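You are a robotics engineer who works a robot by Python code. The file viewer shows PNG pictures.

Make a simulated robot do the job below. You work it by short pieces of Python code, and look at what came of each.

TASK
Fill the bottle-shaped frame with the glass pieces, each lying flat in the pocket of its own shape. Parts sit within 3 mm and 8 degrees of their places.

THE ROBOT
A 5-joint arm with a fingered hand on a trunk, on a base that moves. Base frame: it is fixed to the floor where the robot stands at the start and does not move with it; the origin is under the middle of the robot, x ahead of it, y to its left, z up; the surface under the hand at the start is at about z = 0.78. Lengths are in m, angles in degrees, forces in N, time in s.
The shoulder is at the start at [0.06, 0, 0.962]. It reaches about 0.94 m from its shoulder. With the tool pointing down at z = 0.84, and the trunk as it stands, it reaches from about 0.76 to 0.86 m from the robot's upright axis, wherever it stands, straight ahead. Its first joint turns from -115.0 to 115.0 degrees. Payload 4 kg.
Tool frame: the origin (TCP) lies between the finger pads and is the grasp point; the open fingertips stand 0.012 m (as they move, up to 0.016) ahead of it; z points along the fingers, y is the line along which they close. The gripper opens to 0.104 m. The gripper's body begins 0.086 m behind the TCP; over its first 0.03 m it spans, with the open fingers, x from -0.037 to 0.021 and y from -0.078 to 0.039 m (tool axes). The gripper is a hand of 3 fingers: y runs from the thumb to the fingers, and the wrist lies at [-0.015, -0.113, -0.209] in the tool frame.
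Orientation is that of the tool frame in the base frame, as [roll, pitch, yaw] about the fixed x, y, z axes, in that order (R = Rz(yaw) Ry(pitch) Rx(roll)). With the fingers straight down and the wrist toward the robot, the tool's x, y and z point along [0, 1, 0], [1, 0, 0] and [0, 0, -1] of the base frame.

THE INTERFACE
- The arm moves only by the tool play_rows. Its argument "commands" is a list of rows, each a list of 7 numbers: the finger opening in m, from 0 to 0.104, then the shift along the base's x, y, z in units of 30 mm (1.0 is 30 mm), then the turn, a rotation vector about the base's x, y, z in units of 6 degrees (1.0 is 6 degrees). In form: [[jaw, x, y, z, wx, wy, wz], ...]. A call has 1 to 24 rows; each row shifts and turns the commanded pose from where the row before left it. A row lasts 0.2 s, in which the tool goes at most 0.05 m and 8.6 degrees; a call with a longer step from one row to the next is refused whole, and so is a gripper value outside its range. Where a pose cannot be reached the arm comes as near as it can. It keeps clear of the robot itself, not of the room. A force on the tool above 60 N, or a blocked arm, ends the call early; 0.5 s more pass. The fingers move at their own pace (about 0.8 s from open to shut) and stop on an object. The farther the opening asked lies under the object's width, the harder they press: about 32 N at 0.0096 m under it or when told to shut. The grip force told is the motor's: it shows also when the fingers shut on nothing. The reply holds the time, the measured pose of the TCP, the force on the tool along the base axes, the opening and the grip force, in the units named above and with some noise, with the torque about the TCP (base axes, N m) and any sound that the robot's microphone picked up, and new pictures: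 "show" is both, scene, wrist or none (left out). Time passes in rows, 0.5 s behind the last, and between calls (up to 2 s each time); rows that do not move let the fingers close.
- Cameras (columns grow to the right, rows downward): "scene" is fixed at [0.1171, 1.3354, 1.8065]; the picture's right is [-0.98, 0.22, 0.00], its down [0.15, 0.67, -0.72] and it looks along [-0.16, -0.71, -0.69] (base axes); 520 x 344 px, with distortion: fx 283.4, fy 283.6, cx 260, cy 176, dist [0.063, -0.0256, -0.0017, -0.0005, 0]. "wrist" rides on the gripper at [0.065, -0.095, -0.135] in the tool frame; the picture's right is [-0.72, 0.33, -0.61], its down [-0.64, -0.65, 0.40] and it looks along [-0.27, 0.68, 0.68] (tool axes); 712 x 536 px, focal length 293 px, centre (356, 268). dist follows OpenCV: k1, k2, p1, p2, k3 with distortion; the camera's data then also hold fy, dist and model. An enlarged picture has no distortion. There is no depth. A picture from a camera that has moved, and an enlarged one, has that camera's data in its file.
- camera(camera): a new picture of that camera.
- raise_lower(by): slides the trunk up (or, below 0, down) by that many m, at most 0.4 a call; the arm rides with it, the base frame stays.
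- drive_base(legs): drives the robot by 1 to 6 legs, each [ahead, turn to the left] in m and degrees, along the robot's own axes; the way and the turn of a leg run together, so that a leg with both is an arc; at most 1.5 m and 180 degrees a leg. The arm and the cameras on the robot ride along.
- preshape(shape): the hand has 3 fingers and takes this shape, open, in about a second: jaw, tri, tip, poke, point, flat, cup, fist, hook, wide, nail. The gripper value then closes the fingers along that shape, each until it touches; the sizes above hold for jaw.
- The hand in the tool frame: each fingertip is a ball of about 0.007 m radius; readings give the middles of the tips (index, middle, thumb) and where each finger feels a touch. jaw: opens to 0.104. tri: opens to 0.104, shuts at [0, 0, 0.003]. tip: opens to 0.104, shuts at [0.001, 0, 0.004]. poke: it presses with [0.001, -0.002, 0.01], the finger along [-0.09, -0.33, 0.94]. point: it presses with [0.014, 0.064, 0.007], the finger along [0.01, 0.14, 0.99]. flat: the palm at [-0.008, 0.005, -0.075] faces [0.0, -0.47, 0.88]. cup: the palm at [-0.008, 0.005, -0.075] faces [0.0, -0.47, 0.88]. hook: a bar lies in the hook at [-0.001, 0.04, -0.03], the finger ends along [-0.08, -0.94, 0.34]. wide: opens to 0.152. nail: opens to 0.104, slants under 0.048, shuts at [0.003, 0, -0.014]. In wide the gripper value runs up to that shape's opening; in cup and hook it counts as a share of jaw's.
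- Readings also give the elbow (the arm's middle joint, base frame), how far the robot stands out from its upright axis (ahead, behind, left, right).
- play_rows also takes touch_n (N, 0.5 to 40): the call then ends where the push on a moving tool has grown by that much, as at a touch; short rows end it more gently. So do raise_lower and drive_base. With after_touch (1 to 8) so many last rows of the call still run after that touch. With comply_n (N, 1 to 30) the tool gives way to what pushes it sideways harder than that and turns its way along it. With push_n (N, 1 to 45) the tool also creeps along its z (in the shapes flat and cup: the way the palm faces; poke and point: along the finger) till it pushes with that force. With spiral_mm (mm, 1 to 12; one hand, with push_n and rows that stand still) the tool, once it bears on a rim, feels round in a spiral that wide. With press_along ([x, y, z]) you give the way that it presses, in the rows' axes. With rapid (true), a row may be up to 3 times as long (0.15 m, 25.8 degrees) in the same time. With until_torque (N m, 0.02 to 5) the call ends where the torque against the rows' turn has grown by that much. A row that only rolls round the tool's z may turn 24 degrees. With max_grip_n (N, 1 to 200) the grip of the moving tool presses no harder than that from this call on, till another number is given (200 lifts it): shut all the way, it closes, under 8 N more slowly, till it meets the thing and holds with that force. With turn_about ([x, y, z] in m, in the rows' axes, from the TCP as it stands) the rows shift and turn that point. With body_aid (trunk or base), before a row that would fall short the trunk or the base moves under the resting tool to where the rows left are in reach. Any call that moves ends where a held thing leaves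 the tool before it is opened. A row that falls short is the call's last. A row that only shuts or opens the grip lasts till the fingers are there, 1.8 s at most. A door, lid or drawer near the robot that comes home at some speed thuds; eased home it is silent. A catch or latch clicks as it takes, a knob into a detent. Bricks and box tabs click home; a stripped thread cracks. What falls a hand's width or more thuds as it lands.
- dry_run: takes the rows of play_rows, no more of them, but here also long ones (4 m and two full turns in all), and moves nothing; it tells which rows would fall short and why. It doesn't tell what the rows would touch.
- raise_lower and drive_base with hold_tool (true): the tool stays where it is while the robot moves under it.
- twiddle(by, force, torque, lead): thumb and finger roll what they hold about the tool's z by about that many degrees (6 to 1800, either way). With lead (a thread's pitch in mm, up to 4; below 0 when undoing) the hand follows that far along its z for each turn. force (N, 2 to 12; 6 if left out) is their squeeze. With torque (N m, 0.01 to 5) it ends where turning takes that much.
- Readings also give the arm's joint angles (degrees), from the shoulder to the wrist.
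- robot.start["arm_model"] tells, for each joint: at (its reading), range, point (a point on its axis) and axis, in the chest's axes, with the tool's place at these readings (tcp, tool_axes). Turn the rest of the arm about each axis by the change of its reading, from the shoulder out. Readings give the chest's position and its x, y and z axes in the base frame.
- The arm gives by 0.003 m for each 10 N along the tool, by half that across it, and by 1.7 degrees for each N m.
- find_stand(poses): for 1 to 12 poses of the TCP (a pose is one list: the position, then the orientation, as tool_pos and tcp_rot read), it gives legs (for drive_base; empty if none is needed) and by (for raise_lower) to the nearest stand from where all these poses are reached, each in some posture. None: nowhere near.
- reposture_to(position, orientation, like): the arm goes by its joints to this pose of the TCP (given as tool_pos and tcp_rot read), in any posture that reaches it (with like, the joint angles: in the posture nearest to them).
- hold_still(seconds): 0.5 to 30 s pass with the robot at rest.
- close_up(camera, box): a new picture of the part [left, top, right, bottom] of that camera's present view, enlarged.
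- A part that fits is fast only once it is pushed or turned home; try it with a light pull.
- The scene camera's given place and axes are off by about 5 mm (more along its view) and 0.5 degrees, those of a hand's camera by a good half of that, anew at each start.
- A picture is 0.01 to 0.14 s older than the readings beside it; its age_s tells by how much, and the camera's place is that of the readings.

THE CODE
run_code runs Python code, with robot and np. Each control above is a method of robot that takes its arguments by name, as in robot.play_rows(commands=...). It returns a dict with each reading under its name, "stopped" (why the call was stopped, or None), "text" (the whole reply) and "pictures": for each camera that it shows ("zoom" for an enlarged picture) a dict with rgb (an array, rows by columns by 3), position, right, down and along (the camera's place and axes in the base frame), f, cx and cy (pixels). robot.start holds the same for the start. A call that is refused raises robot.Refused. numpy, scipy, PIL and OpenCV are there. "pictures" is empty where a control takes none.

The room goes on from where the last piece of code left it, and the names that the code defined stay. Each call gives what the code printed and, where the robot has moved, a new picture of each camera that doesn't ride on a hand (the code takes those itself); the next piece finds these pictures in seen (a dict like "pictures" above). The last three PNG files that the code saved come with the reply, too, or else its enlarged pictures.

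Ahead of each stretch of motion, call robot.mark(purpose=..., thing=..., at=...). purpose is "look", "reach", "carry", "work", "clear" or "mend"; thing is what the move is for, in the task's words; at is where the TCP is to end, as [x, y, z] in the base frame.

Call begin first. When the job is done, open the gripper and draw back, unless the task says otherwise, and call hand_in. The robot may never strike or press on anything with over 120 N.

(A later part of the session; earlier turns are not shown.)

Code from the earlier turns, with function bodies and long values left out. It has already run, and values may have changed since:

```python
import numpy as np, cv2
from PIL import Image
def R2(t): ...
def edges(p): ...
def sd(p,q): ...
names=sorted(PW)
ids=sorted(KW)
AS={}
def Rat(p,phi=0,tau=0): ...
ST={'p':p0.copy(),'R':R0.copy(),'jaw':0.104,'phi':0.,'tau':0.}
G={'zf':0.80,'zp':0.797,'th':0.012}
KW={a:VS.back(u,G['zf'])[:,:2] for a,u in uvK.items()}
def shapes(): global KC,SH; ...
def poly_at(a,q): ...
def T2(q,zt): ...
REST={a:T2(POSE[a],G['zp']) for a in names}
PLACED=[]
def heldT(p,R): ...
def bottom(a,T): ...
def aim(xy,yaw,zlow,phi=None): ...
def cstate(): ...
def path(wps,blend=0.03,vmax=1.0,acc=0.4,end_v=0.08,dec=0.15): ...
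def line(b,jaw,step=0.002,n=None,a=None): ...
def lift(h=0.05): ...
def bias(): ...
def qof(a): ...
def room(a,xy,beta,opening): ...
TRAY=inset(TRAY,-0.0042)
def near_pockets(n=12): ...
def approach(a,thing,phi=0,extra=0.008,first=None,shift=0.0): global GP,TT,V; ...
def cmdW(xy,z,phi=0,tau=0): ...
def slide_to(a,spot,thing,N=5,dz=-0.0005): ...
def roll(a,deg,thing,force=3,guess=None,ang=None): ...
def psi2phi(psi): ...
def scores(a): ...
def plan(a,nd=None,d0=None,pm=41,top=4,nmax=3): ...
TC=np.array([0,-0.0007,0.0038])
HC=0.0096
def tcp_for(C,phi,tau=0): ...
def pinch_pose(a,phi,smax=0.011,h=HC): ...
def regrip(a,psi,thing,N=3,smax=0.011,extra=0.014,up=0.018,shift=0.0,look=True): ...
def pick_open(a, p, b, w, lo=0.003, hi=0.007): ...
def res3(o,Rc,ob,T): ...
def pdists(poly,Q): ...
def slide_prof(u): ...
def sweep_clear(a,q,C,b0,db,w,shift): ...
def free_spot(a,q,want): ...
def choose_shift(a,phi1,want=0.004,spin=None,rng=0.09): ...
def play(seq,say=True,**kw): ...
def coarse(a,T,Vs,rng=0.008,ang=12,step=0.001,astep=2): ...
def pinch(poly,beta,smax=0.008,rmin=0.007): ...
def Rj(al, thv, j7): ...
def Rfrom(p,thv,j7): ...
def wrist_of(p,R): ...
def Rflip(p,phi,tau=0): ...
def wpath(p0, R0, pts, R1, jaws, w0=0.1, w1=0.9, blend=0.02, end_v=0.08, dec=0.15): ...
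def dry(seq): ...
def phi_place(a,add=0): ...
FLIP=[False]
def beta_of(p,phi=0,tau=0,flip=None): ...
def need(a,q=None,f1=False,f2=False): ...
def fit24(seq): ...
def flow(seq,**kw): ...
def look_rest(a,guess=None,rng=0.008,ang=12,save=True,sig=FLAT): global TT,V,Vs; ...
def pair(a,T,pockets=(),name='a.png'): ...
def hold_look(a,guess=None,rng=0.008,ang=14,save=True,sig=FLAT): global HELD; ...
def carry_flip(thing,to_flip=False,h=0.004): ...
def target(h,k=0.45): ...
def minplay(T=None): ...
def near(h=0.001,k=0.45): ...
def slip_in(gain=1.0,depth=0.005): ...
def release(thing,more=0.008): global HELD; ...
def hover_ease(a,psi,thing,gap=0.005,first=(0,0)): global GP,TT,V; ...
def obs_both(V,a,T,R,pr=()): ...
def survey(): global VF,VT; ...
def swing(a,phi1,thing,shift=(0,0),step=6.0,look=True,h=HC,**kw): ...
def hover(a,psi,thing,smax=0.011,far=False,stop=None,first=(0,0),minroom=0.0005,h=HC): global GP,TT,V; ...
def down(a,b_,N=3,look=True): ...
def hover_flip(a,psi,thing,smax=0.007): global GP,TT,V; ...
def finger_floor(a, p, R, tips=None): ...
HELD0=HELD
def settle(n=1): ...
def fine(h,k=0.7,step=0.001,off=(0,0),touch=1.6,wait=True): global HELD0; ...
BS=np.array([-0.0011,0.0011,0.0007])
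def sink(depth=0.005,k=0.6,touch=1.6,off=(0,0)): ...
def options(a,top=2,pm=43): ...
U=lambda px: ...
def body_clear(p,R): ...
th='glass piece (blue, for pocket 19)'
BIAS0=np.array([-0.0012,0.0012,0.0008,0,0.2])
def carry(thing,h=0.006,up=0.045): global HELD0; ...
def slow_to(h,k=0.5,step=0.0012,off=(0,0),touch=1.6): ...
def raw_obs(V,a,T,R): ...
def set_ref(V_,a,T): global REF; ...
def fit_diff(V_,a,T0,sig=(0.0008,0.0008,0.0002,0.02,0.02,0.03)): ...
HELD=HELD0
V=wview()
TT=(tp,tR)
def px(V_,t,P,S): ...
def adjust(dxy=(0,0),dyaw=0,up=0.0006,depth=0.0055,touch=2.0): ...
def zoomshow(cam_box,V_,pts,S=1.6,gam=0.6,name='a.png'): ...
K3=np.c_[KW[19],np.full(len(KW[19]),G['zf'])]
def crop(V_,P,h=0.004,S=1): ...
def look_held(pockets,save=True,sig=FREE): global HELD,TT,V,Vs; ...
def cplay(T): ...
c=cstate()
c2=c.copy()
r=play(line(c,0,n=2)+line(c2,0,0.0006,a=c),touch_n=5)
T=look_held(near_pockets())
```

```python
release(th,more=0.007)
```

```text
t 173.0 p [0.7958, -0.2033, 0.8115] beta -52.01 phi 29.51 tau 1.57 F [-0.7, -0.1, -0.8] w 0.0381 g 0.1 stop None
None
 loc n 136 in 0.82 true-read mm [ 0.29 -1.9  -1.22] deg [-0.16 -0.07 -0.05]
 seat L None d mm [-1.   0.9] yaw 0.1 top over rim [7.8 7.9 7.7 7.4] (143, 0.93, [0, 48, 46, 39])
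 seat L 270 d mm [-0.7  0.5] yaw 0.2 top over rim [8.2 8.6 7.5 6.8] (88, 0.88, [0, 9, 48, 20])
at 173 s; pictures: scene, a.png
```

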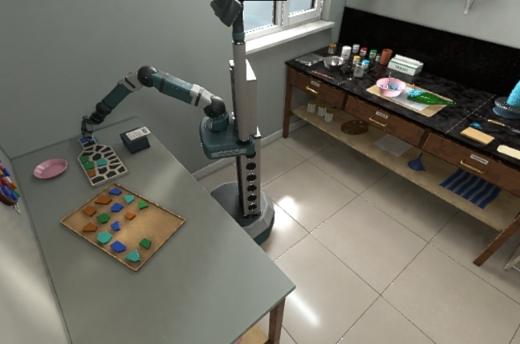

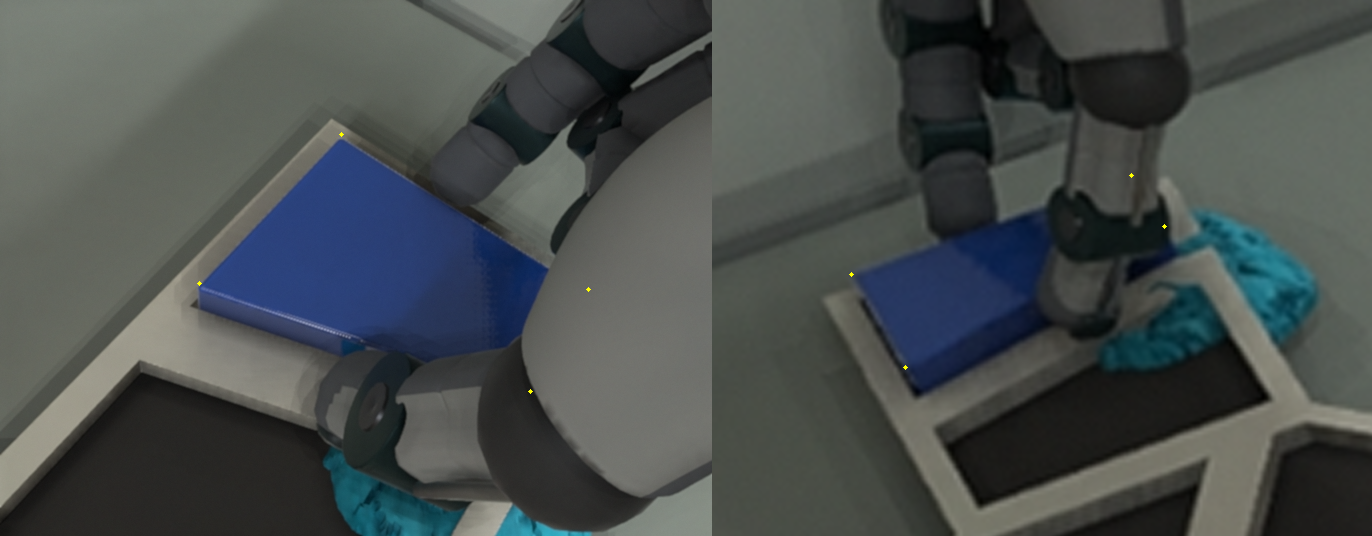

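```python
_carry0=carry; _carryf0=carry_flip
def carry(thing,h=0.006,up=0.045):
    global HELD0
    a=HELD[0]; HELD0=HELD; print(' ref',set_ref(V,a,REST[a])); x=aim(KC[AS[a]],0,G['zf']+h); R=Rat(x[:3],x[3],x[4]); print('at pocket phi %.1f tau %.1f tilt %.1f'%(x[3],x[4],np.degrees(np.arccos(heldT(x[:3],R)[1][2,2]))),body_clear(x[:3]-[0,0,h+0.002],R),finger_floor(a,x[:3]-[0,0,h],R))
    x=x+BIAS0; robot.mark(purpose='carry',thing=thing,at=[float(x[0]),float(x[1]),float(x[2]-h-0.003)]); REST.pop(a,None)
    r=flow(path([lift(up),(x[0],x[1],x[2]+0.032,x[3],x[4],0),(*x,0)],blend=[0.025,0.025],end_v=0.05,dec=0.12))
    if r['stopped']: raise RuntimeError('stopped')
    settle(); T=look_held(near_pockets(),sig=MID); print(' bias',bias().round(4)); return T
MID=(0.0008,0.0008,0.0004,0.04,0.04,0.04)
print(BIAS0,BS)
survey()
for a in names:
    if a not in PLACED: options(a)
```

```text
[-0.0012  0.0012  0.0008  0.      0.2   ] [-0.0011  0.0011  0.0007]
survey: doubtful [] frame edges 1060 median off mm 0.16
  A 1 need 84 85 [(14, 37, 17), (-37, 24, 13)] None room [(39.6, 'rim'), (9.0, 'B')]
  A 1 need 84 98 [(16, 37, 15), (-37, 26, 16)] (10, 4) room [(41.8, 'rim'), (9.0, 'B')]
  B 18 need -73 64 [(38, -35, 17)] None room [(13.2, 'A'), (4.8, 'C')]
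  B 18 need -73 75 [(36, -37, 15)] (30, 11) room [(12.6, 'A'), (5.1, 'C')]
  C 13 need 97 114 [(18, 43, 18), (-41, 31, 16)] None room [(9.5, 'B'), (0.7, 'rim')]
  C 13 need 97 130 [(18, 43, 18), (-39, 33, 18)] (22, 9) room [(9.5, 'B'), (0.7, 'rim')]
  D 14 need -69 97 [(32, -37, 23)] None room [(9.4, 'rim'), (8.0, 'E')]
  D 14 need -69 121 [(28, -41, 19)] (-36, 25) room [(8.1, 'rim'), (7.9, 'E')]
  E 5 need 10 31 [(2, 12, 4)] None room [(9.0, 'D'), (5.8, 'F')]
  E 5 need 10 53 [(4, 14, 3)] (8, 8) room [(8.8, 'D'), (5.3, 'F')]
  F 2 need -90 66 [(28, -32, 15), (34, 4, 13)] None room [(12.1, 'E'), (13.7, 'G')]
  F 2 need -90 87 [(28, -32, 15), (32, 2, 15)] (14, 2) room [(12.1, 'E'), (13.7, 'G')]
  G 6 need -83 168 [(14, -43, 27), (43, 17, 19)] None room [(12.6, 'F'), (-1.6, 'rim')]
  G 6 need -83 188 [(12, -43, 25), (43, 15, 21)] (18, 19) room [(13.4, 'F'), (-1.5, 'rim')]
  H 9 need -64 95 [(-6, -37, 19), (41, 8, 16)] None room [(9.3, 'J'), (22.7, 'I')]
  H 9 need -64 114 [(-6, -37, 19), (39, 6, 18)] (10, 14) room [(9.3, 'J'), (22.7, 'I')]
  I 10 need 114 99 [(-2, 37, 18), (-41, 34, 7)] None room [(21.3, 'H'), (18.7, 'P')]
  I 10 need 114 112 [(0, 37, 16), (-33, 32, 17), (16, 28, 13)] None room [(21.7, 'H'), (19.0, 'P')]
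  J 12 need 10 31 [(6, 16, 2)] None room [(0.7, 'rim'), (6.1, 'H')]
  J 12 need 10 53 [(6, 16, 2)] (8, 9) room [(0.7, 'rim'), (6.1, 'H')]
  K 15 need 99 128 [(-24, 43, 20), (-43, -11, 18)] None room [(6.7, 'rim'), (46.0, 'N')]
  K 15 need 99 147 [(-22, 43, 18), (-43, -9, 20)] (-16, 15) room [(6.5, 'rim'), (46.8, 'N')]
  M 17 need 9 47 [(-14, -5, 18)] None room [(3.3, 'rim'), (14.7, 'N')]
  M 17 need 9 69 [(-14, -5, 18)] (-6, 18) room [(3.3, 'rim'), (14.7, 'N')]
  N 3 need -157 131 [(10, -37, 18), (41, -37, 17), (35, 3, 14)] None room [(15.3, 'M'), (51.5, 'M')]
  N 3 need -157 154 [(10, -37, 18), (41, -37, 17), (35, 3, 14)] (6, 12) room [(15.3, 'M'), (51.5, 'M')]
  P 16 need 125 140 [(-24, 43, 24), (-43, 15, 17)] None room [(33.5, 'I'), (1.3, 'rim')]
  P 16 need 125 150 [(-22, 43, 22), (-43, 17, 19)] (6, 10) room [(32.9, 'I'), (1.3, 'rim')]
at 173 s; pictures: 1158_zoom.png, 1159_zoom.png, 1160_zoom.png
```

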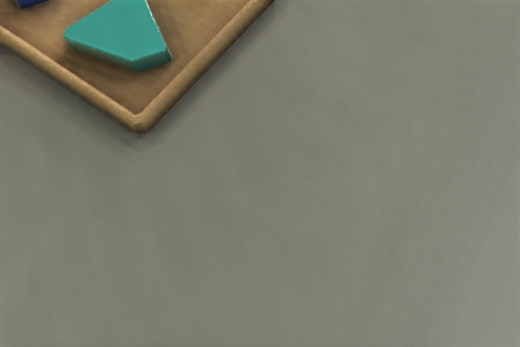

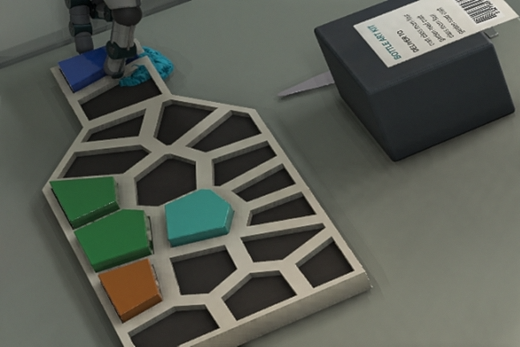

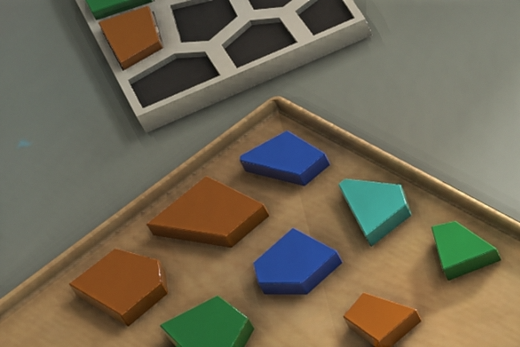

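```python
def drawmap(name='map.png',extra=()):
    S=1500; x1,y1=0.87,0.75
    im=np.full((int(0.62*S),int(1.02*S),3),245,np.uint8)
    f=lambda P:np.c_[(y1-np.atleast_2d(P)[:,1])*S,(x1-np.atleast_2d(P)[:,0])*S].round().astype(np.int32)
    cv2.polylines(im,[f(TRAY)],True,(150,100,50),2)
    for k in ids:
        cv2.polylines(im,[f(KW[k])],True,(0,0,0),1); a=[b for b in names if AS[b]==k][0]
        if a in PLACED: cv2.fillPoly(im,[f(poly_at(a,np.r_[KC[k],0]))],(150,220,150))
        cv2.putText(im,'%d%s'%(k,a),tuple(int(v) for v in f(KC[k])[0]+[-18,5]),0,0.5,(0,0,200),1)
    for a in names:
        if a in PLACED or a not in REST: continue
        q=qof(a); cv2.fillPoly(im,[f(poly_at(a,q))],(240,200,150)); cv2.putText(im,'%s %d'%(a,need(a)),tuple(int(v) for v in f(q[:2])[0]+[-25,5]),0,0.5,(0,0,0),1)
    for P in extra: cv2.circle(im,tuple(int(v) for v in f(P)[0]),10,(255,0,0),1)
    cv2.circle(im,tuple(int(v) for v in f([0.06,0])[0]),int(0.567*S),(200,200,255),1)
    Image.fromarray(im).save(name)
drawmap()
```

```text
at 173 s; pictures: map.png
```

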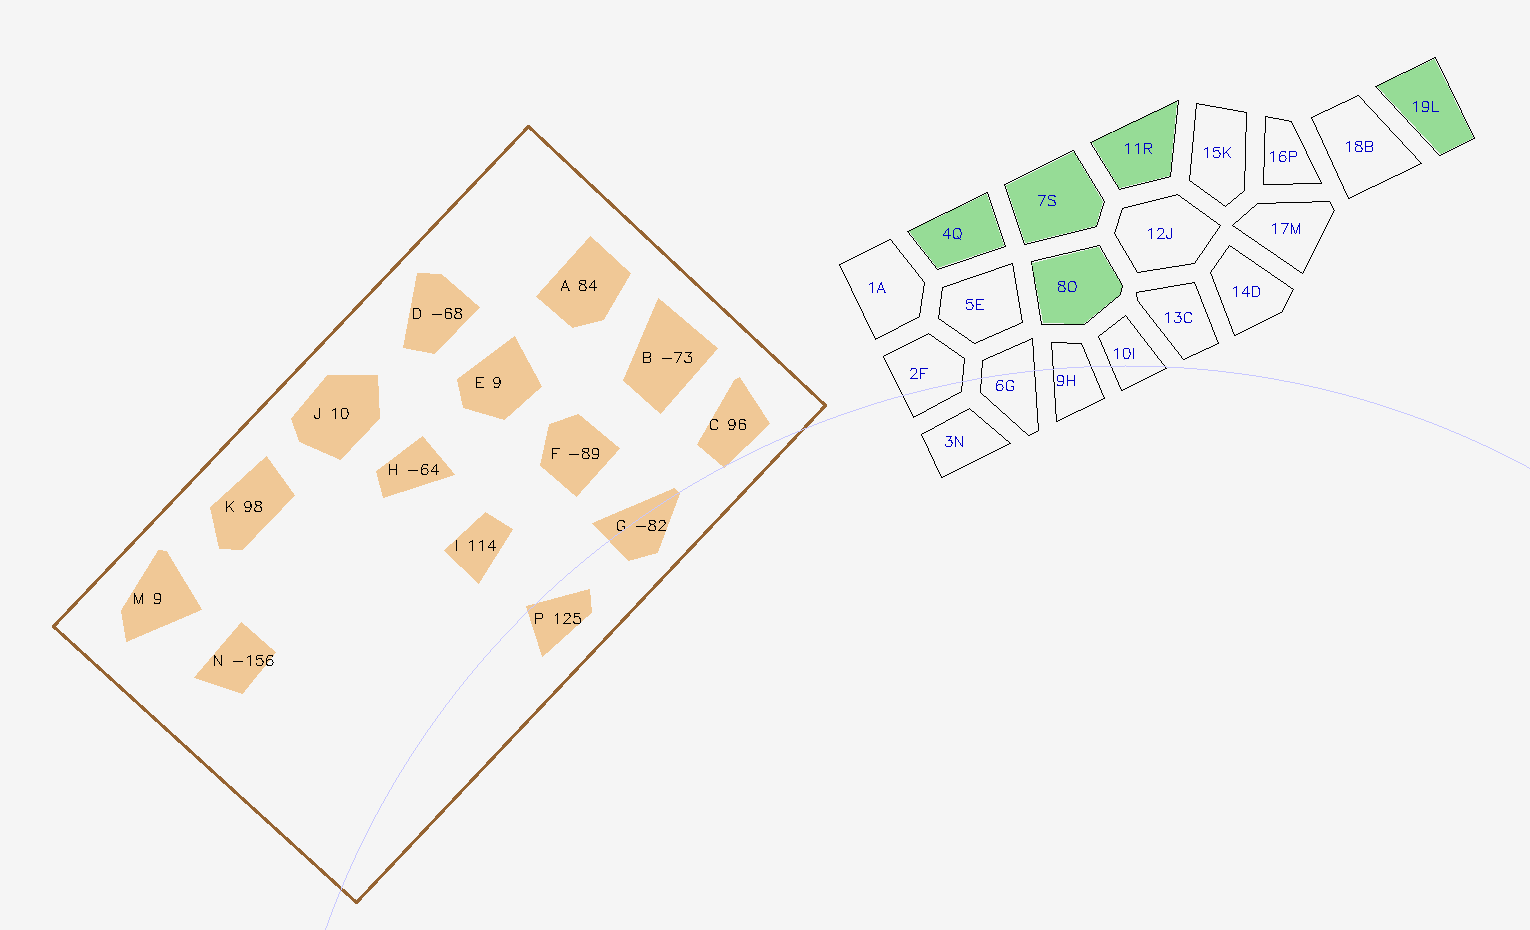

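```python
def conflicts(a,psi,flip=False,smax=0.011):
    global PLACED
    keep=REST.get(a); pl=PLACED; fl=FLIP[0]
    try:
        FLIP[0]=flip; REST[a]=T2(np.r_[KC[AS[a]],0],G['zp']); phi=psi2phi(psi); p,b,w,ang,s,C=pinch_pose(a,phi,smax); p=p+[0,0,G['zf']-G['floor']]; R=Rat(p,phi)
        tips=[[0,w/2+0.0055,0.0038],None,[0,-w/2-0.006,0.0035]]; out=[]
        for b_ in names:
            if b_==a: continue
            PLACED=[b_]; f=finger_floor(a,p,R,tips)
            for nm,x in zip('it',f):
                if x[1]==b_ and x[0]<0.5: out.append('%s:%s%s %.1f'%(nm,b_,'*' if b_ in pl else '',x[0]))
        return 'psi %d ang %.0f s %.0f w %.0f'%(psi,ang,s*1000,w*1000),out,body_clear(p,R)
    finally:
        PLACED=pl; FLIP[0]=fl
        if keep is None: REST.pop(a)
        else: REST[a]=keep
FIN=dict(A=[24,10],B=[-35,30],C=[31,22],D=[-37],E=[12,8],F=[4,14],G=[17],H=[8],I=[34,28],J=[16,8],K=[-11,-16],M=[-5],N=[3],P=[15,6])
for a,ps in FIN.items():
    for p_ in ps: print(a,AS[a],*conflicts(a,p_))
print('N flipped',*conflicts('N',15,True))
```

```text
A 1 psi 24 ang 13 s 3 w 55 ['t:F -2.9'] {'box': 0.173, 'wall': 0.433, 'floor': 0.026}
A 1 psi 10 ang 4 s 0 w 53 ['t:F -2.9'] {'box': 0.171, 'wall': 0.418, 'floor': 0.029}
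B 18 psi -35 ang 15 s 0 w 43 ['t:P -2.5'] {'box': 0.054, 'wall': 0.058, 'floor': 0.021}
B 18 psi 30 ang 7 s 0 w 58 [] {'box': 0.077, 'wall': 0.124, 'floor': 0.023}
C 13 psi 31 ang 19 s 0 w 47 [] {'box': 0.038, 'wall': 0.291, 'floor': 0.023}
C 13 psi 22 ang 9 s -2 w 46 [] {'box': 0.044, 'wall': 0.275, 'floor': 0.026}
D 14 psi -37 ang 20 s 0 w 37 ['t:C -3.0'] {'box': 0.01, 'wall': 0.167, 'floor': 0.019}
E 5 psi 12 ang 3 s 0 w 39 ['t:G -2.8'] {'box': 0.116, 'wall': 0.374, 'floor': 0.029}
E 5 psi 8 ang 8 s 0 w 39 ['t:G -2.8'] {'box': 0.115, 'wall': 0.371, 'floor': 0.03}
F 2 psi 4 ang 12 s 0 w 44 ['t:N -2.9'] {'box': 0.128, 'wall': 0.415, 'floor': 0.031}
F 2 psi 14 ang 1 s 0 w 43 ['t:N -3.0'] {'box': 0.13, 'wall': 0.425, 'floor': 0.029}
G 6 psi 17 ang 1 s 1 w 56 [] {'box': 0.079, 'wall': 0.389, 'floor': 0.028}
H 9 psi 8 ang 15 s 0 w 44 [] {'box': 0.051, 'wall': 0.335, 'floor': 0.03}
I 10 psi 34 ang 10 s 0 w 40 [] {'box': 0.04, 'wall': 0.329, 'floor': 0.021}
I 10 psi 28 ang 10 s 0 w 40 [] {'box': 0.043, 'wall': 0.331, 'floor': 0.024}
J 12 psi 16 ang 4 s 0 w 44 ['t:C -2.7'] {'box': 0.096, 'wall': 0.25, 'floor': 0.028}
J 12 psi 8 ang 8 s 0 w 44 ['t:C -2.7'] {'box': 0.092, 'wall': 0.235, 'floor': 0.03}
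K 15 psi -11 ang 18 s 0 w 56 ['t:J -2.6'] {'box': 0.108, 'wall': 0.15, 'floor': 0.029}
K 15 psi -16 ang 13 s 3 w 54 ['t:J -2.7'] {'box': 0.105, 'wall': 0.147, 'floor': 0.028}
M 17 psi -5 ang 18 s 0 w 37 ['t:D -3.0'] {'box': 0.058, 'wall': 0.137, 'floor': 0.03}
N 3 psi 3 ang 15 s 0 w 32 [] {'box': 0.11, 'wall': 0.416, 'floor': 0.031}
P 16 psi 15 ang 17 s 0 w 41 ['t:M -3.2'] {'box': 0.111, 'wall': 0.145, 'floor': 0.028}
P 16 psi 6 ang 8 s 5 w 41 ['t:M -3.2'] {'box': 0.108, 'wall': 0.135, 'floor': 0.03}
N flipped psi 15 ang 1 s 0 w 31 ['t:F -3.0'] {'box': 0.091, 'wall': 0.346, 'floor': 0.028}
at 173 s; pictures: none, as the robot has not moved
```

```python
def preview(a,psi0,psi1,want=0.004,rng=0.09):
    p,b0,w,ang,s,C=pinch_pose(a,psi2phi(psi0)); C=C[:2]; q=qof(a); phi1=psi2phi(psi1)
    g=np.arange(-rng,rng+1e-6,0.005); D=np.stack(np.meshgrid(g,g),-1).reshape(-1,2); D=D[np.argsort(np.linalg.norm(D,axis=1))]; best=(-9,None)
    for d in D:
        if sd(TRAY,(C+d)[None])[0]>-0.025: continue
        db=beta_of([*(C+d),0.8],phi1)-b0; s_=sweep_clear(a,q,C,b0,db,w,d)
        if s_>best[0]: best=(s_,d)
        if best[0]>=want: break
    print(a,psi0,psi1,'ang %.0f s %.3f w %.3f'%(ang,s,w),'slide',(best[1]*1000).round(),'clear %.4f'%best[0],room(a,p[:2],b0,w))
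preview('B',38,-35); preview('A',14,37); preview('K',-24,43); preview('E',2,12)
for a in 'BAK':
    q=qof(a); d0=beta_of([*q[:2],0.8])-q[2]; S1,S2=scores(a); print(a,[(t,int(S1[int(round((d0-t)/2))%180])) for t in range(-140,141,6)])
```

```text
B 38 -35 ang 19 s 0.000 w 0.043 slide [0. 0.] clear 0.0052 [(13.2, 'A'), (4.8, 'C')]
A 14 37 ang 16 s -0.002 w 0.042 slide [0. 0.] clear 0.0068 [(39.6, 'rim'), (9.0, 'B')]
K -24 43 ang 21 s 0.000 w 0.036 slide [0. 0.] clear 0.0049 [(6.7, 'rim'), (46.0, 'N')]
E 2 12 ang 5 s 0.000 w 0.039 slide [0. 0.] clear 0.0044 [(9.0, 'D'), (5.8, 'F')]
B [(-140, 33), (-134, 23), (-128, 16), (-122, 10), (-116, 4), (-110, 1), (-104, 7), (-98, 15), (-92, 33), (-86, 50), (-80, 39), (-74, 42), (-68, 54), (-62, 42), (-56, 34), (-50, 28), (-44, 22), (-38, 16), (-32, 10), (-26, 12), (-20, 18), (-14, 24), (-8, 30), (-2, 36), (4, 42), (10, 50), (16, 64), (22, 50), (28, 40), (34, 59), (40, 33), (46, 23), (52, 16), (58, 10), (64, 4), (70, 1), (76, 7), (82, 15), (88, 33), (94, 50), (100, 39), (106, 42), (112, 54), (118, 42), (124, 34), (130, 28), (136, 22)]
A [(-140, 35), (-134, 35), (-128, 34), (-122, 15), (-116, 8), (-110, 2), (-104, 5), (-98, 11), (-92, 17), (-86, 34), (-80, 56), (-74, 30), (-68, 50), (-62, 57), (-56, 38), (-50, 32), (-44, 26), (-38, 20), (-32, 14), (-26, 8), (-20, 10), (-14, 17), (-8, 24), (-2, 22), (4, 25), (10, 29), (16, 34), (22, 38), (28, 42), (34, 46), (40, 35), (46, 35), (52, 34), (58, 15), (64, 8), (70, 2), (76, 5), (82, 11), (88, 17), (94, 34), (100, 56), (106, 30), (112, 50), (118, 57), (124, 38), (130, 32), (136, 26)]
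K [(-140, 36), (-134, 43), (-128, 50), (-122, 54), (-116, 42), (-110, 47), (-104, 29), (-98, 35), (-92, 42), (-86, 35), (-80, 27), (-74, 21), (-68, 16), (-62, 20), (-56, 32), (-50, 31), (-44, 51), (-38, 46), (-32, 48), (-26, 34), (-20, 27), (-14, 21), (-8, 15), (-2, 9), (4, 3), (10, 6), (16, 12), (22, 18), (28, 24), (34, 30), (40, 36), (46, 43), (52, 50), (58, 54), (64, 42), (70, 47), (76, 29), (82, 35), (88, 42), (94, 35), (100, 27), (106, 21), (112, 16), (118, 20), (124, 32), (130, 31), (136, 51)]
at 173 s; pictures: none, as the robot has not moved
```

```python
a='B'; th='glass piece (orange, for pocket 18)'
b_=hover(a,37,th,far=True); down(a,b_,N=4); pe=phi_place(a); print(pe); d,cl=choose_shift(a,pe)
```

```text
B pinch phi -34.6 w 0.0431 ang 18 s 0.000 open 0.0526 slack 0.0020 [(12.9, 'A'), (5.0, 'C')]
t 178.0 p [0.6299, 0.3087, 0.8137] beta 67.03 phi -34.90 tau -0.33 F [0.7, 0.1, -0.6] w 0.0512 g 0.2 stop None
 loc n 432 in 0.94 true-read mm [ 0.17 -0.22  0.82] deg [-0.07 -0.19  0.06]
 bias [ 3.000e-04 -5.000e-04  1.100e-03  5.028e-01  3.421e-01]
 fit B p [0.6317 0.3059 0.7983] yaw 113.60 tilt x -0.02 y -0.04 (185, 0.84, [27, 59, 36, 33])
t 179.2 p [0.63, 0.3075, 0.8007] beta 66.87 phi -35.10 tau -0.25 F [0.9, 0.6, 0.1] w 0.0512 g 0.0 stop None
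t 180.4 p [0.631, 0.3053, 0.7991] beta 66.92 phi -35.10 tau -0.16 F [0.6, -1.1, -0.4] w 0.0422 g 4.7 stop None
[[-0.0008, 0.0272, 0.0047], [-0.0077, -0.0042, -0.0511], [0.0, -0.0292, 0.0028]] [[0.0005, 0.022, 0.004], None, [-0.0022, -0.0231, 0.003]]
 loc n 256 in 0.95 true-read mm [-0.03  0.3  -0.34] deg [-0.02  0.   -0.12]
 fit B p [0.6312 0.3051 0.7983] yaw 113.49 tilt x 0.00 y -0.01 (130, 0.82, [18, 30, 34, 24])
  score 0.37
 in hand mm [-0.1 -0.4  0.6] tips over floor [9.1, 10.0] need -73.1 bias [-1.000e-03  5.000e-04  1.000e-03  5.072e-01  1.436e-01]
27.559331528944657
 slide mm [0. 0.] clear 0.0047 margin 0.0007
at 180 s; pictures: scene, a.png
```

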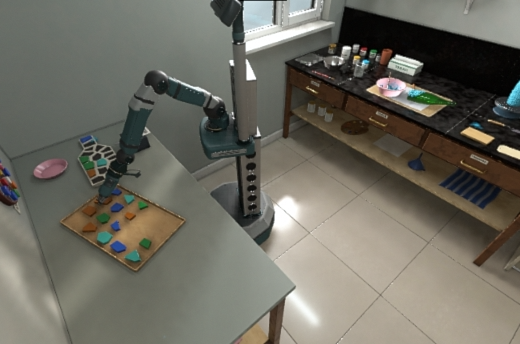

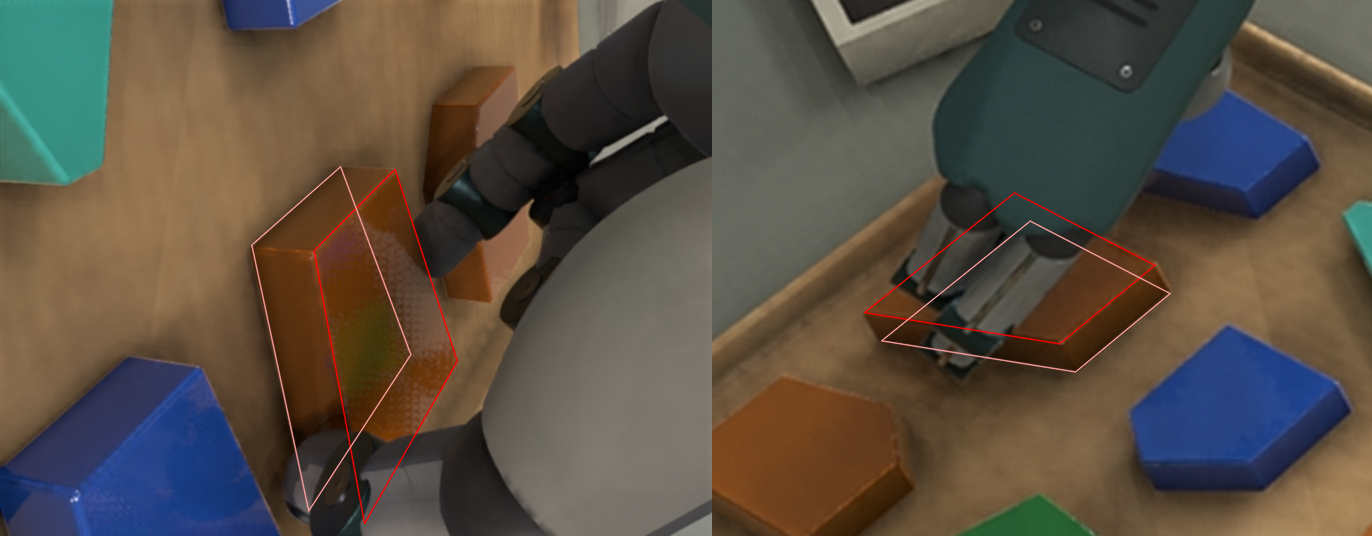

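```python
swing(a,pe,th,d); print(phi_place(a))
```

```text
t 184.6 p [0.6338, 0.3019, 0.8004] beta -6.69 phi 27.60 tau -0.35 F [-0.7, -0.5, -0.3] w 0.0381 g 4.4 stop None
[[-0.0008, 0.0272, 0.0047], [-0.0077, -0.0044, -0.0556], [-0.0003, -0.0276, 0.0031]] [[-0.0007, 0.0229, 0.0041], None, [-0.0008, -0.0222, 0.0029]]
 expect [ 0.6332  0.3058 39.8877]
 loc n 405 in 0.96 true-read mm [0.23 0.23 0.17] deg [0.03 0.   0.05]
 fit B p [0.6328 0.3022 0.7985] yaw 47.81 tilt x 0.24 y -0.77 (166, 0.87, [23, 47, 38, 37])
  score 0.50
 in hand mm [-1.  -1.2  1.8] tips over floor [9.9, 11.2] need -7.7 bias [-0.0019  0.0006 -0.0004 -0.0732  0.3491]
37.654972211542194
at 185 s; pictures: scene, a.png
```

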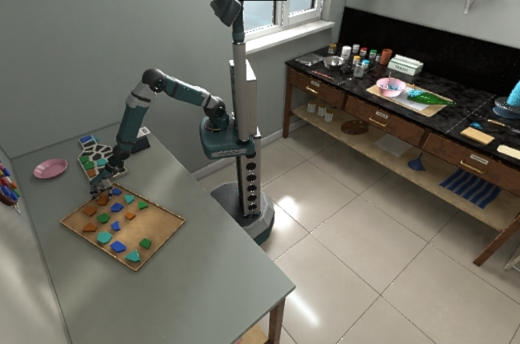

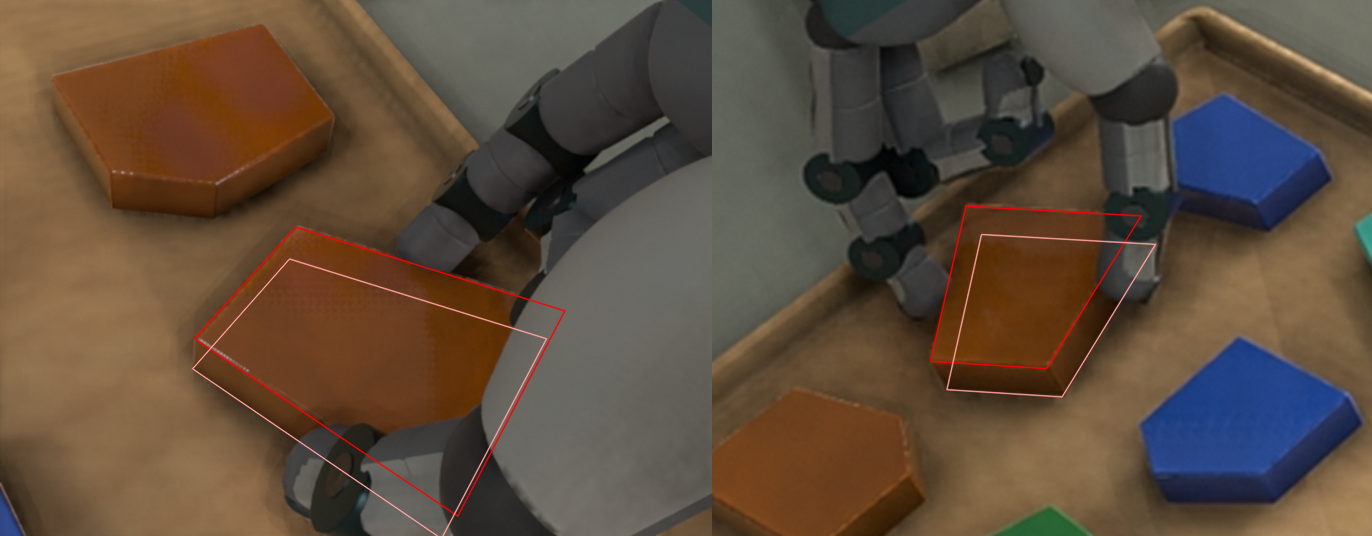

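```python
print(conflicts('B',-44)); print(conflicts('B',30)); pe=phi_place(a); d,cl=choose_shift(a,pe)
tp,tR=TT; off=R2(np.radians(-qof(a)[2]))@(tp[:2]-qof(a)[:2]); p=np.r_[KC[18]+off,tp[2]+G['zf']-G['floor']]; R=Rat(p,pe)
print(body_clear(p,R),finger_floor(a,p,R)); print(dry([(p+[0,0,0.05],R,0.0),(p-[0,0,0.003],R,0.0)]))
```

```text
('psi -44 ang 12 s 0 w 42', ['i:L* 0.4', 't:P -2.6'], {'box': 0.02, 'wall': 0.063, 'floor': 0.014})
('psi 30 ang 7 s 0 w 58', [], {'box': 0.077, 'wall': 0.124, 'floor': 0.023})
 slide mm [0. 0.] clear 0.0077 margin 0.0037
{'box': 0.043, 'wall': 0.059, 'floor': 0.02} [(0.1, 'L'), (2.8, 'frame')]
every row is in reach
at 185 s; pictures: scene
```

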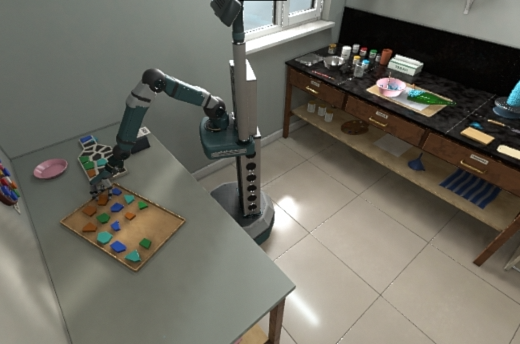

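```python
swing(a,pe,th,d); print(phi_place(a))
```

```text
t 186.0 p [0.6336, 0.3016, 0.8] beta -14.32 phi 37.50 tau -0.16 F [-1.4, 0.9, 1.3] w 0.0382 g 4.1 stop None
[[-0.0008, 0.0272, 0.0047], [-0.0077, -0.0044, -0.0556], [-0.0003, -0.0272, 0.0028]] [[-0.0015, 0.0218, 0.0042], None, [-0.0009, -0.0213, 0.0014]]
 expect [ 0.6326  0.3023 40.1721]
 loc n 398 in 0.96 true-read mm [0.24 0.22 0.53] deg [ 0.09 -0.22 -0.09]
 fit B p [0.6329 0.3019 0.7985] yaw 42.24 tilt x 0.23 y -0.73 (163, 0.83, [24, 41, 38, 33])
  score 0.49
 in hand mm [-1.4 -0.9  1.5] tips over floor [10.1, 11.6] need -2.1 bias [-0.0021  0.0004 -0.0013  0.0148  0.3485]
41.28845583767984
at 186 s; pictures: scene, a.png
```

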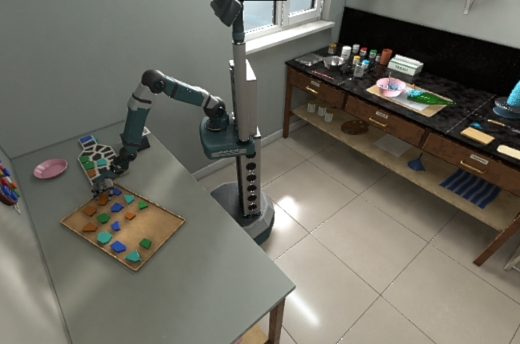

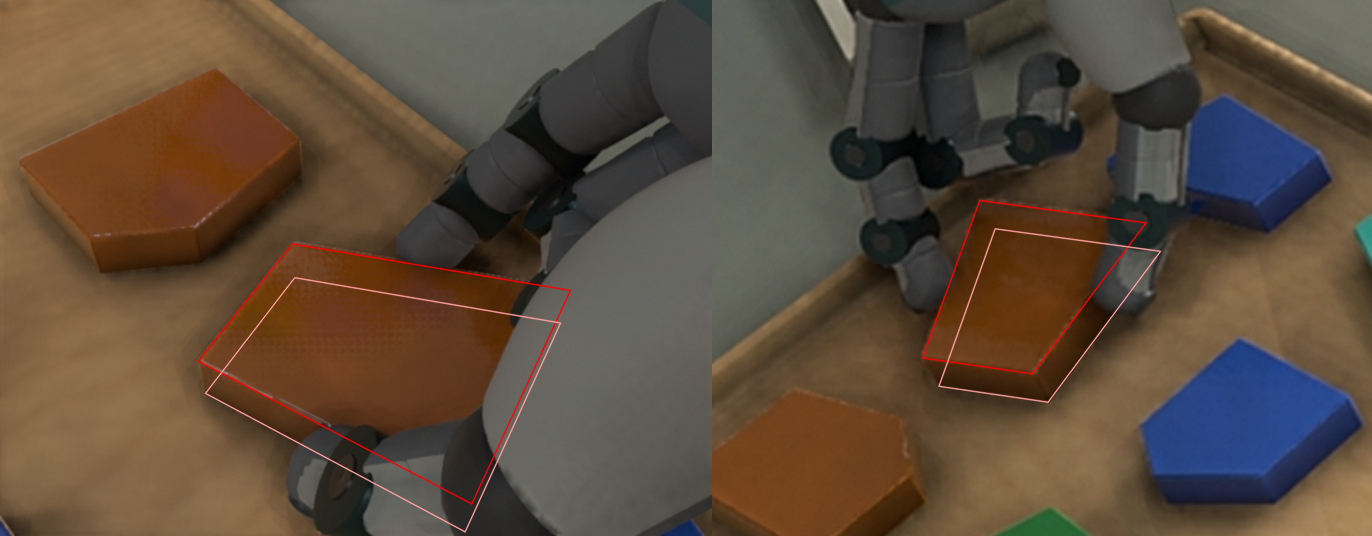

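```python
def pinches(a,rng=range(-36,40,4)):
    for ps in rng:
        p,b,w,ang,s,C=pinch_pose(a,psi2phi(ps)); poly=poly_at(a,qof(a)); rm=pinch(poly,b,0.011)[3]
        print(ps,'ang %.0f s %.0f corner %.0f w %.0f'%(ang,s*1000,rm*1000,w*1000),room(a,p[:2],b,w),conflicts(a,int(round(ps+need(a))))[1] if abs(ps+need(a))<44 else '')
pinches('B',range(8,44,4))
```

```text
8 ang 39 s -6 corner 7 w 52 [(17.1, 'A'), (-3.2, 'C')] []
12 ang 14 s 5 corner 0 w 66 [(2.9, 'A'), (-4.1, 'C')] []
16 ang 24 s 5 corner 1 w 64 [(2.9, 'A'), (-3.9, 'C')] []
20 ang 20 s 5 corner 4 w 62 [(3.3, 'A'), (-3.5, 'C')] []
24 ang 15 s 5 corner 7 w 60 [(3.7, 'A'), (-3.2, 'C')] []
28 ang 11 s 3 corner 8 w 59 [(3.9, 'A'), (-2.7, 'C')] []
32 ang 7 s 0 corner 8 w 58 [(4.0, 'A'), (-2.1, 'C')] []
36 ang 3 s 0 corner 10 w 57 [(5.1, 'A'), (-2.0, 'C')] []
40 ang 2 s 0 corner 13 w 57 [(6.8, 'A'), (-1.9, 'C')] []
at 186 s; pictures: none, as the robot has not moved
```

```python
def find_slide(a,psi,want=0.007,rng=0.06):
    keep=REST[a]; q=qof(a); tp,tR=TT; C=(tp+tR@TC)[:2]; b0=beta_of(tp,ST['phi']); w0=ST['r']['width']+0.002
    g=np.arange(-rng,rng+1e-6,0.004); D=np.stack(np.meshgrid(g,g),-1).reshape(-1,2); D=D[np.argsort(np.linalg.norm(D,axis=1))]; out=[]
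    p,b,w,ang,s,_=pinch_pose(a,psi2phi(psi))
    for d in D:
        rm=room(a,p[:2]+d,b,w); m=min(rm[0][0],rm[1][0])/1000
        if m<want: continue
        db=beta_of([*(C+d),0.8],ST['phi'])-b0; cl=sweep_clear(a,q,C,b0,db,w0,d)
        if cl>0.003: out.append((d.round(3),rm,round(cl,4)))
        if len(out)>3: break
    return out
for ps in (32,36): print(ps,find_slide('B',ps),sep='\n')
drawmap()
```

```text
32
[(array([-0.012,  0.02 ]), [(7.3, 'A'), (9.4, 'C')], np.float64(0.0114)), (array([-0.016,  0.02 ]), [(11.2, 'A'), (7.5, 'C')], np.float64(0.0083)), (array([-0.016,  0.024]), [(10.2, 'A'), (11.0, 'C')], np.float64(0.0058)), (array([-0.016,  0.028]), [(9.2, 'A'), (14.5, 'C')], np.float64(0.0034))]
36
[(array([-0.008,  0.016]), [(7.1, 'A'), (8.1, 'C')], np.float64(0.0115)), (array([-0.012,  0.02 ]), [(10.0, 'A'), (9.6, 'C')], np.float64(0.0114)), (array([-0.016,  0.02 ]), [(13.9, 'A'), (7.6, 'C')], np.float64(0.0083)), (array([-0.012,  0.024]), [(9.0, 'A'), (13.1, 'C')], np.float64(0.0089))]
at 186 s; pictures: map.png
```

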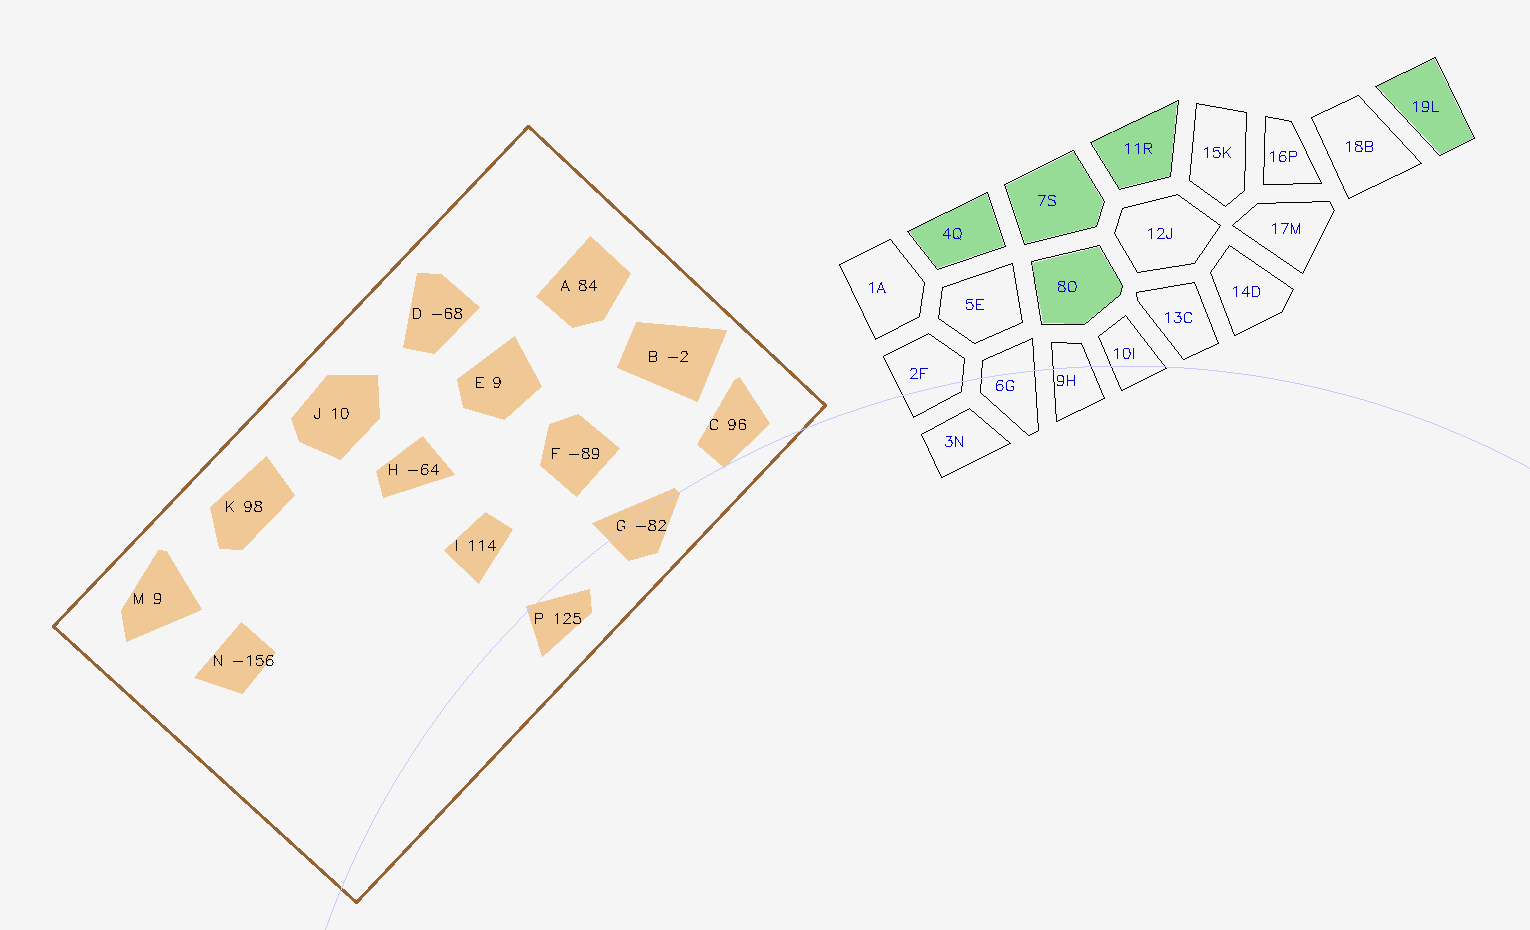

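```python
swing(a,cstate()[3],th,np.array([-0.012,0.022]),h=HC+0.003); pinches('B',range(28,40,4))
```

```text
t 187.6 p [0.6207, 0.3234, 0.7995] beta -12.46 phi 37.70 tau -0.08 F [0.7, -0.5, 1.7] w 0.039 g 4.3 stop None
[[-0.0008, 0.0272, 0.0047], [-0.0077, -0.0044, -0.0556], [-0.0003, -0.0272, 0.0028]] [[-0.0004, 0.0216, 0.0039], None, [0.0002, -0.0211, 0.0022]]
 expect [ 0.621   0.3239 44.1004]
 loc n 409 in 0.98 true-read mm [1.21 0.15 0.74] deg [-0.01 -0.14  0.17]
 fit B p [0.6207 0.3233 0.7986] yaw 43.82 tilt x 0.19 y -0.78 (160, 0.88, [25, 44, 38, 34])
  score 0.48
 in hand mm [-1.4 -1.1  1. ] tips over floor [9.8, 11.4] need -1.6 bias [-0.0021  0.0006 -0.0008 -0.0617  0.2144]
28 ang 11 s 2 corner 7 w 58 [(7.3, 'A'), (10.0, 'C')] []
32 ang 6 s 0 corner 8 w 58 [(8.3, 'A'), (10.6, 'C')] []
36 ang 2 s 0 corner 11 w 57 [(11.0, 'A'), (10.8, 'C')] []
at 188 s; pictures: scene, a.png
```

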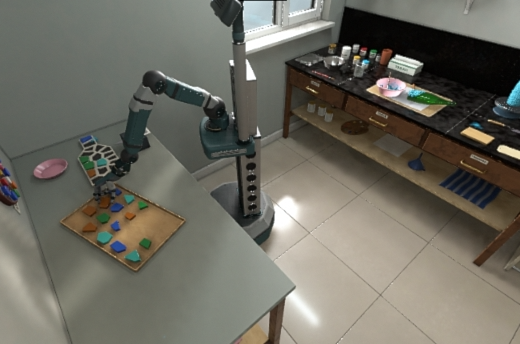

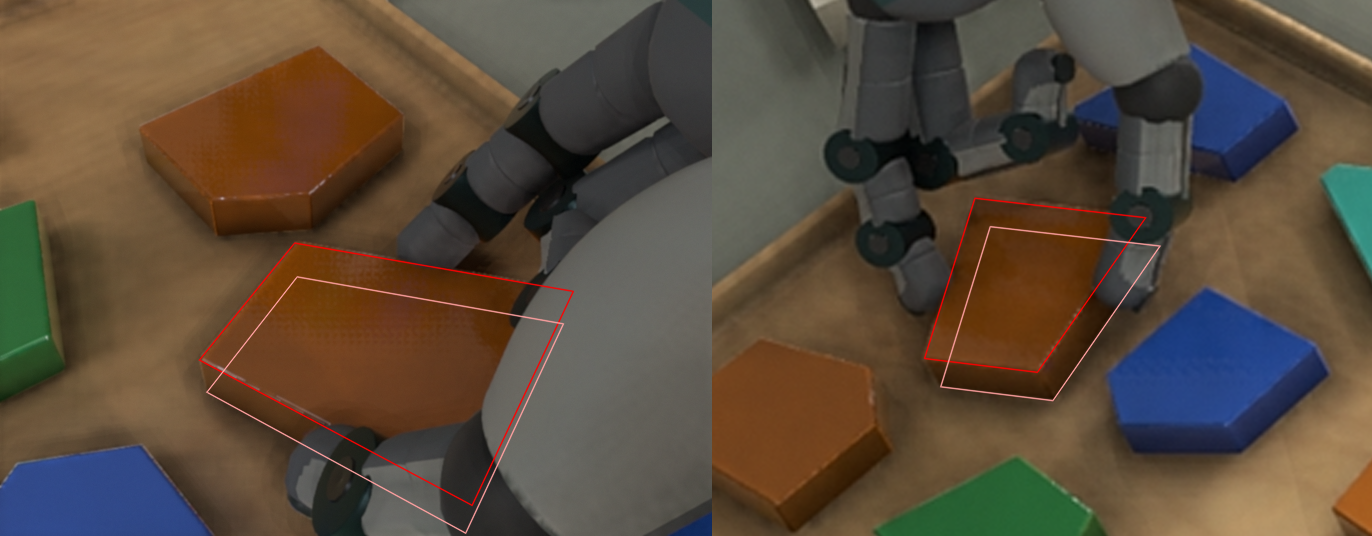

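```python
b_=hover(a,35,th); down(a,b_,N=4); pe=phi_place(a); print(pe,cstate())
```

```text
B pinch phi -31.8 w 0.0574 ang 3 s 0.000 open 0.0679 slack 0.0052 [(10.3, 'A'), (10.7, 'C')]
t 192.7 p [0.6212, 0.3284, 0.8159] beta 66.72 phi -32.00 tau -0.51 F [-0.7, 0.4, 0.1] w 0.0678 g 0.0 stop None
 loc n 459 in 0.86 true-read mm [-0.68 -0.08  0.07] deg [-0.13 -0.09 -0.02]
 bias [-6.000e-04 -1.800e-03 -3.000e-04  2.909e-01  4.270e-01]
 fit B p [0.6205 0.3229 0.7986] yaw 44.13 tilt x 0.18 y -0.78 (182, 0.77, [31, 27, 12, 70])
t 194.8 p [0.6198, 0.3243, 0.7988] beta 66.46 phi -32.10 tau -0.25 F [0.3, -1.0, -0.5] w 0.0678 g 0.0 stop None
t 195.9 p [0.6209, 0.3243, 0.7991] beta 66.56 phi -32.10 tau -0.25 F [0.3, 0.8, 0.4] w 0.0568 g 4.5 stop None
[[0.0001, 0.0364, 0.0038], [-0.0082, -0.0042, -0.0503], [-0.0004, -0.0347, 0.0029]] [[0.0, 0.0313, 0.0043], None, [-0.0006, -0.0277, 0.0025]]
 loc n 304 in 0.89 true-read mm [-0.83  1.03 -1.2 ] deg [-0.03 -0.17 -0.07]
 fit B p [0.6203 0.3229 0.7983] yaw 43.95 tilt x -0.00 y -0.01 (123, 0.91, [13, 11, 18, 70])
  score 0.38
 in hand mm [-1.2 -2.1  0.3] tips over floor [8.5, 9.1] need -1.7 bias [-4.000e-04  3.000e-04  1.100e-03  4.218e-01  2.981e-01]
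-30.238573055111612 [  0.61962775   0.32558441   0.79900877 -31.84762454   0.        ]
at 196 s; pictures: scene, a.png
```

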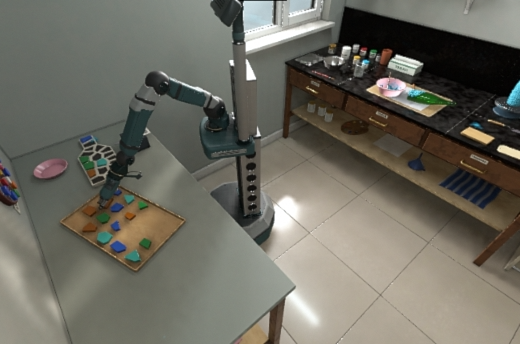

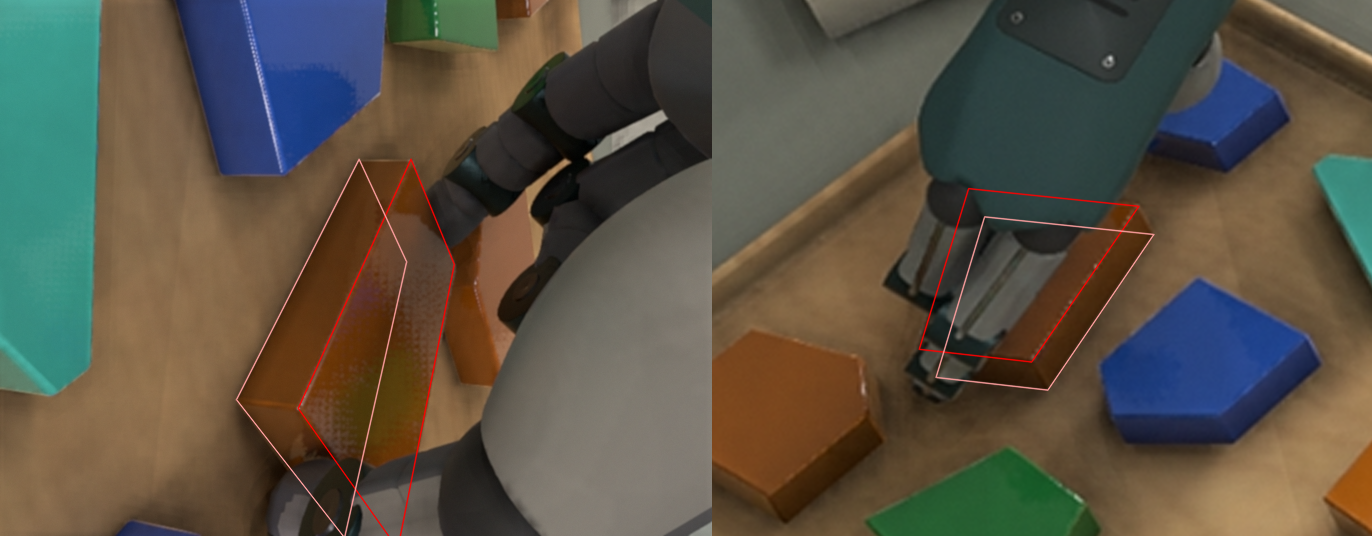

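```python
T=carry(th,h=0.006); cplay(T)
```

```text
ref [(3, np.float64(-0.01195472007580531), 55), (0, np.float64(-0.0), 18), (2, np.float64(0.0), 23), (3, np.float64(-0.0), 36), (1, np.float64(0.0), 19), (0, np.float64(-0.01195472007580531), 18)]
at pocket phi -30.4 tau -0.3 tilt 1.8 {'box': 0.061, 'wall': 0.13, 'floor': 0.019} [(2.8, 'frame'), (1.2, 'frame')]
t 199.7 p [0.7743, -0.1552, 0.8184] beta 22.80 phi -30.70 tau -0.34 F [0.5, -0.4, -0.4] w 0.0553 g 3.9 stop None
 settled by [-0.1  0.3  0.2] [[0.0002, 0.0349, 0.0044], [-0.0082, -0.0038, -0.0544], [0.0001, -0.0349, 0.0026]] [[0.0003, 0.0299, 0.0037], None, [0.0004, -0.0279, 0.0023]]
 loc n 351 in 0.97 true-read mm [ 0.83 -1.34 -1.17] deg [-0.18 -0.02  0.09]
 edges (no., z, n, mm since pick): [(3, np.float64(-0.01195472007580531), 35, 0.28), (0, np.float64(-0.0), 10, 1.16), (2, np.float64(0.0), 14, -0.61), (3, np.float64(-0.0), 14, -0.68), (1, np.float64(0.0), 12, -0.51), (0, np.float64(-0.01195472007580531), 11, 1.09)] in 0.85
 since pick: mm [ 0.19 -0.93  0.14] deg [-0.4  0.3  0.1]
 err mm [-0.13 -0.79] yaw 0.45 play [0.4 0.3 1.3 1.3] bottom over rim [6.7 5.2 6.2 7.1]
 bias [-0.0019  0.0017  0.0013  0.4313  0.1931]
 corners (play to its two walls, height): [([0.4, 1.8], 6.7), ([0.3, 0.8], 5.2), ([0.8, 1.3], 6.2), ([1.3, 1.6], 7.1)]
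at 200 s; pictures: scene, a.png
```

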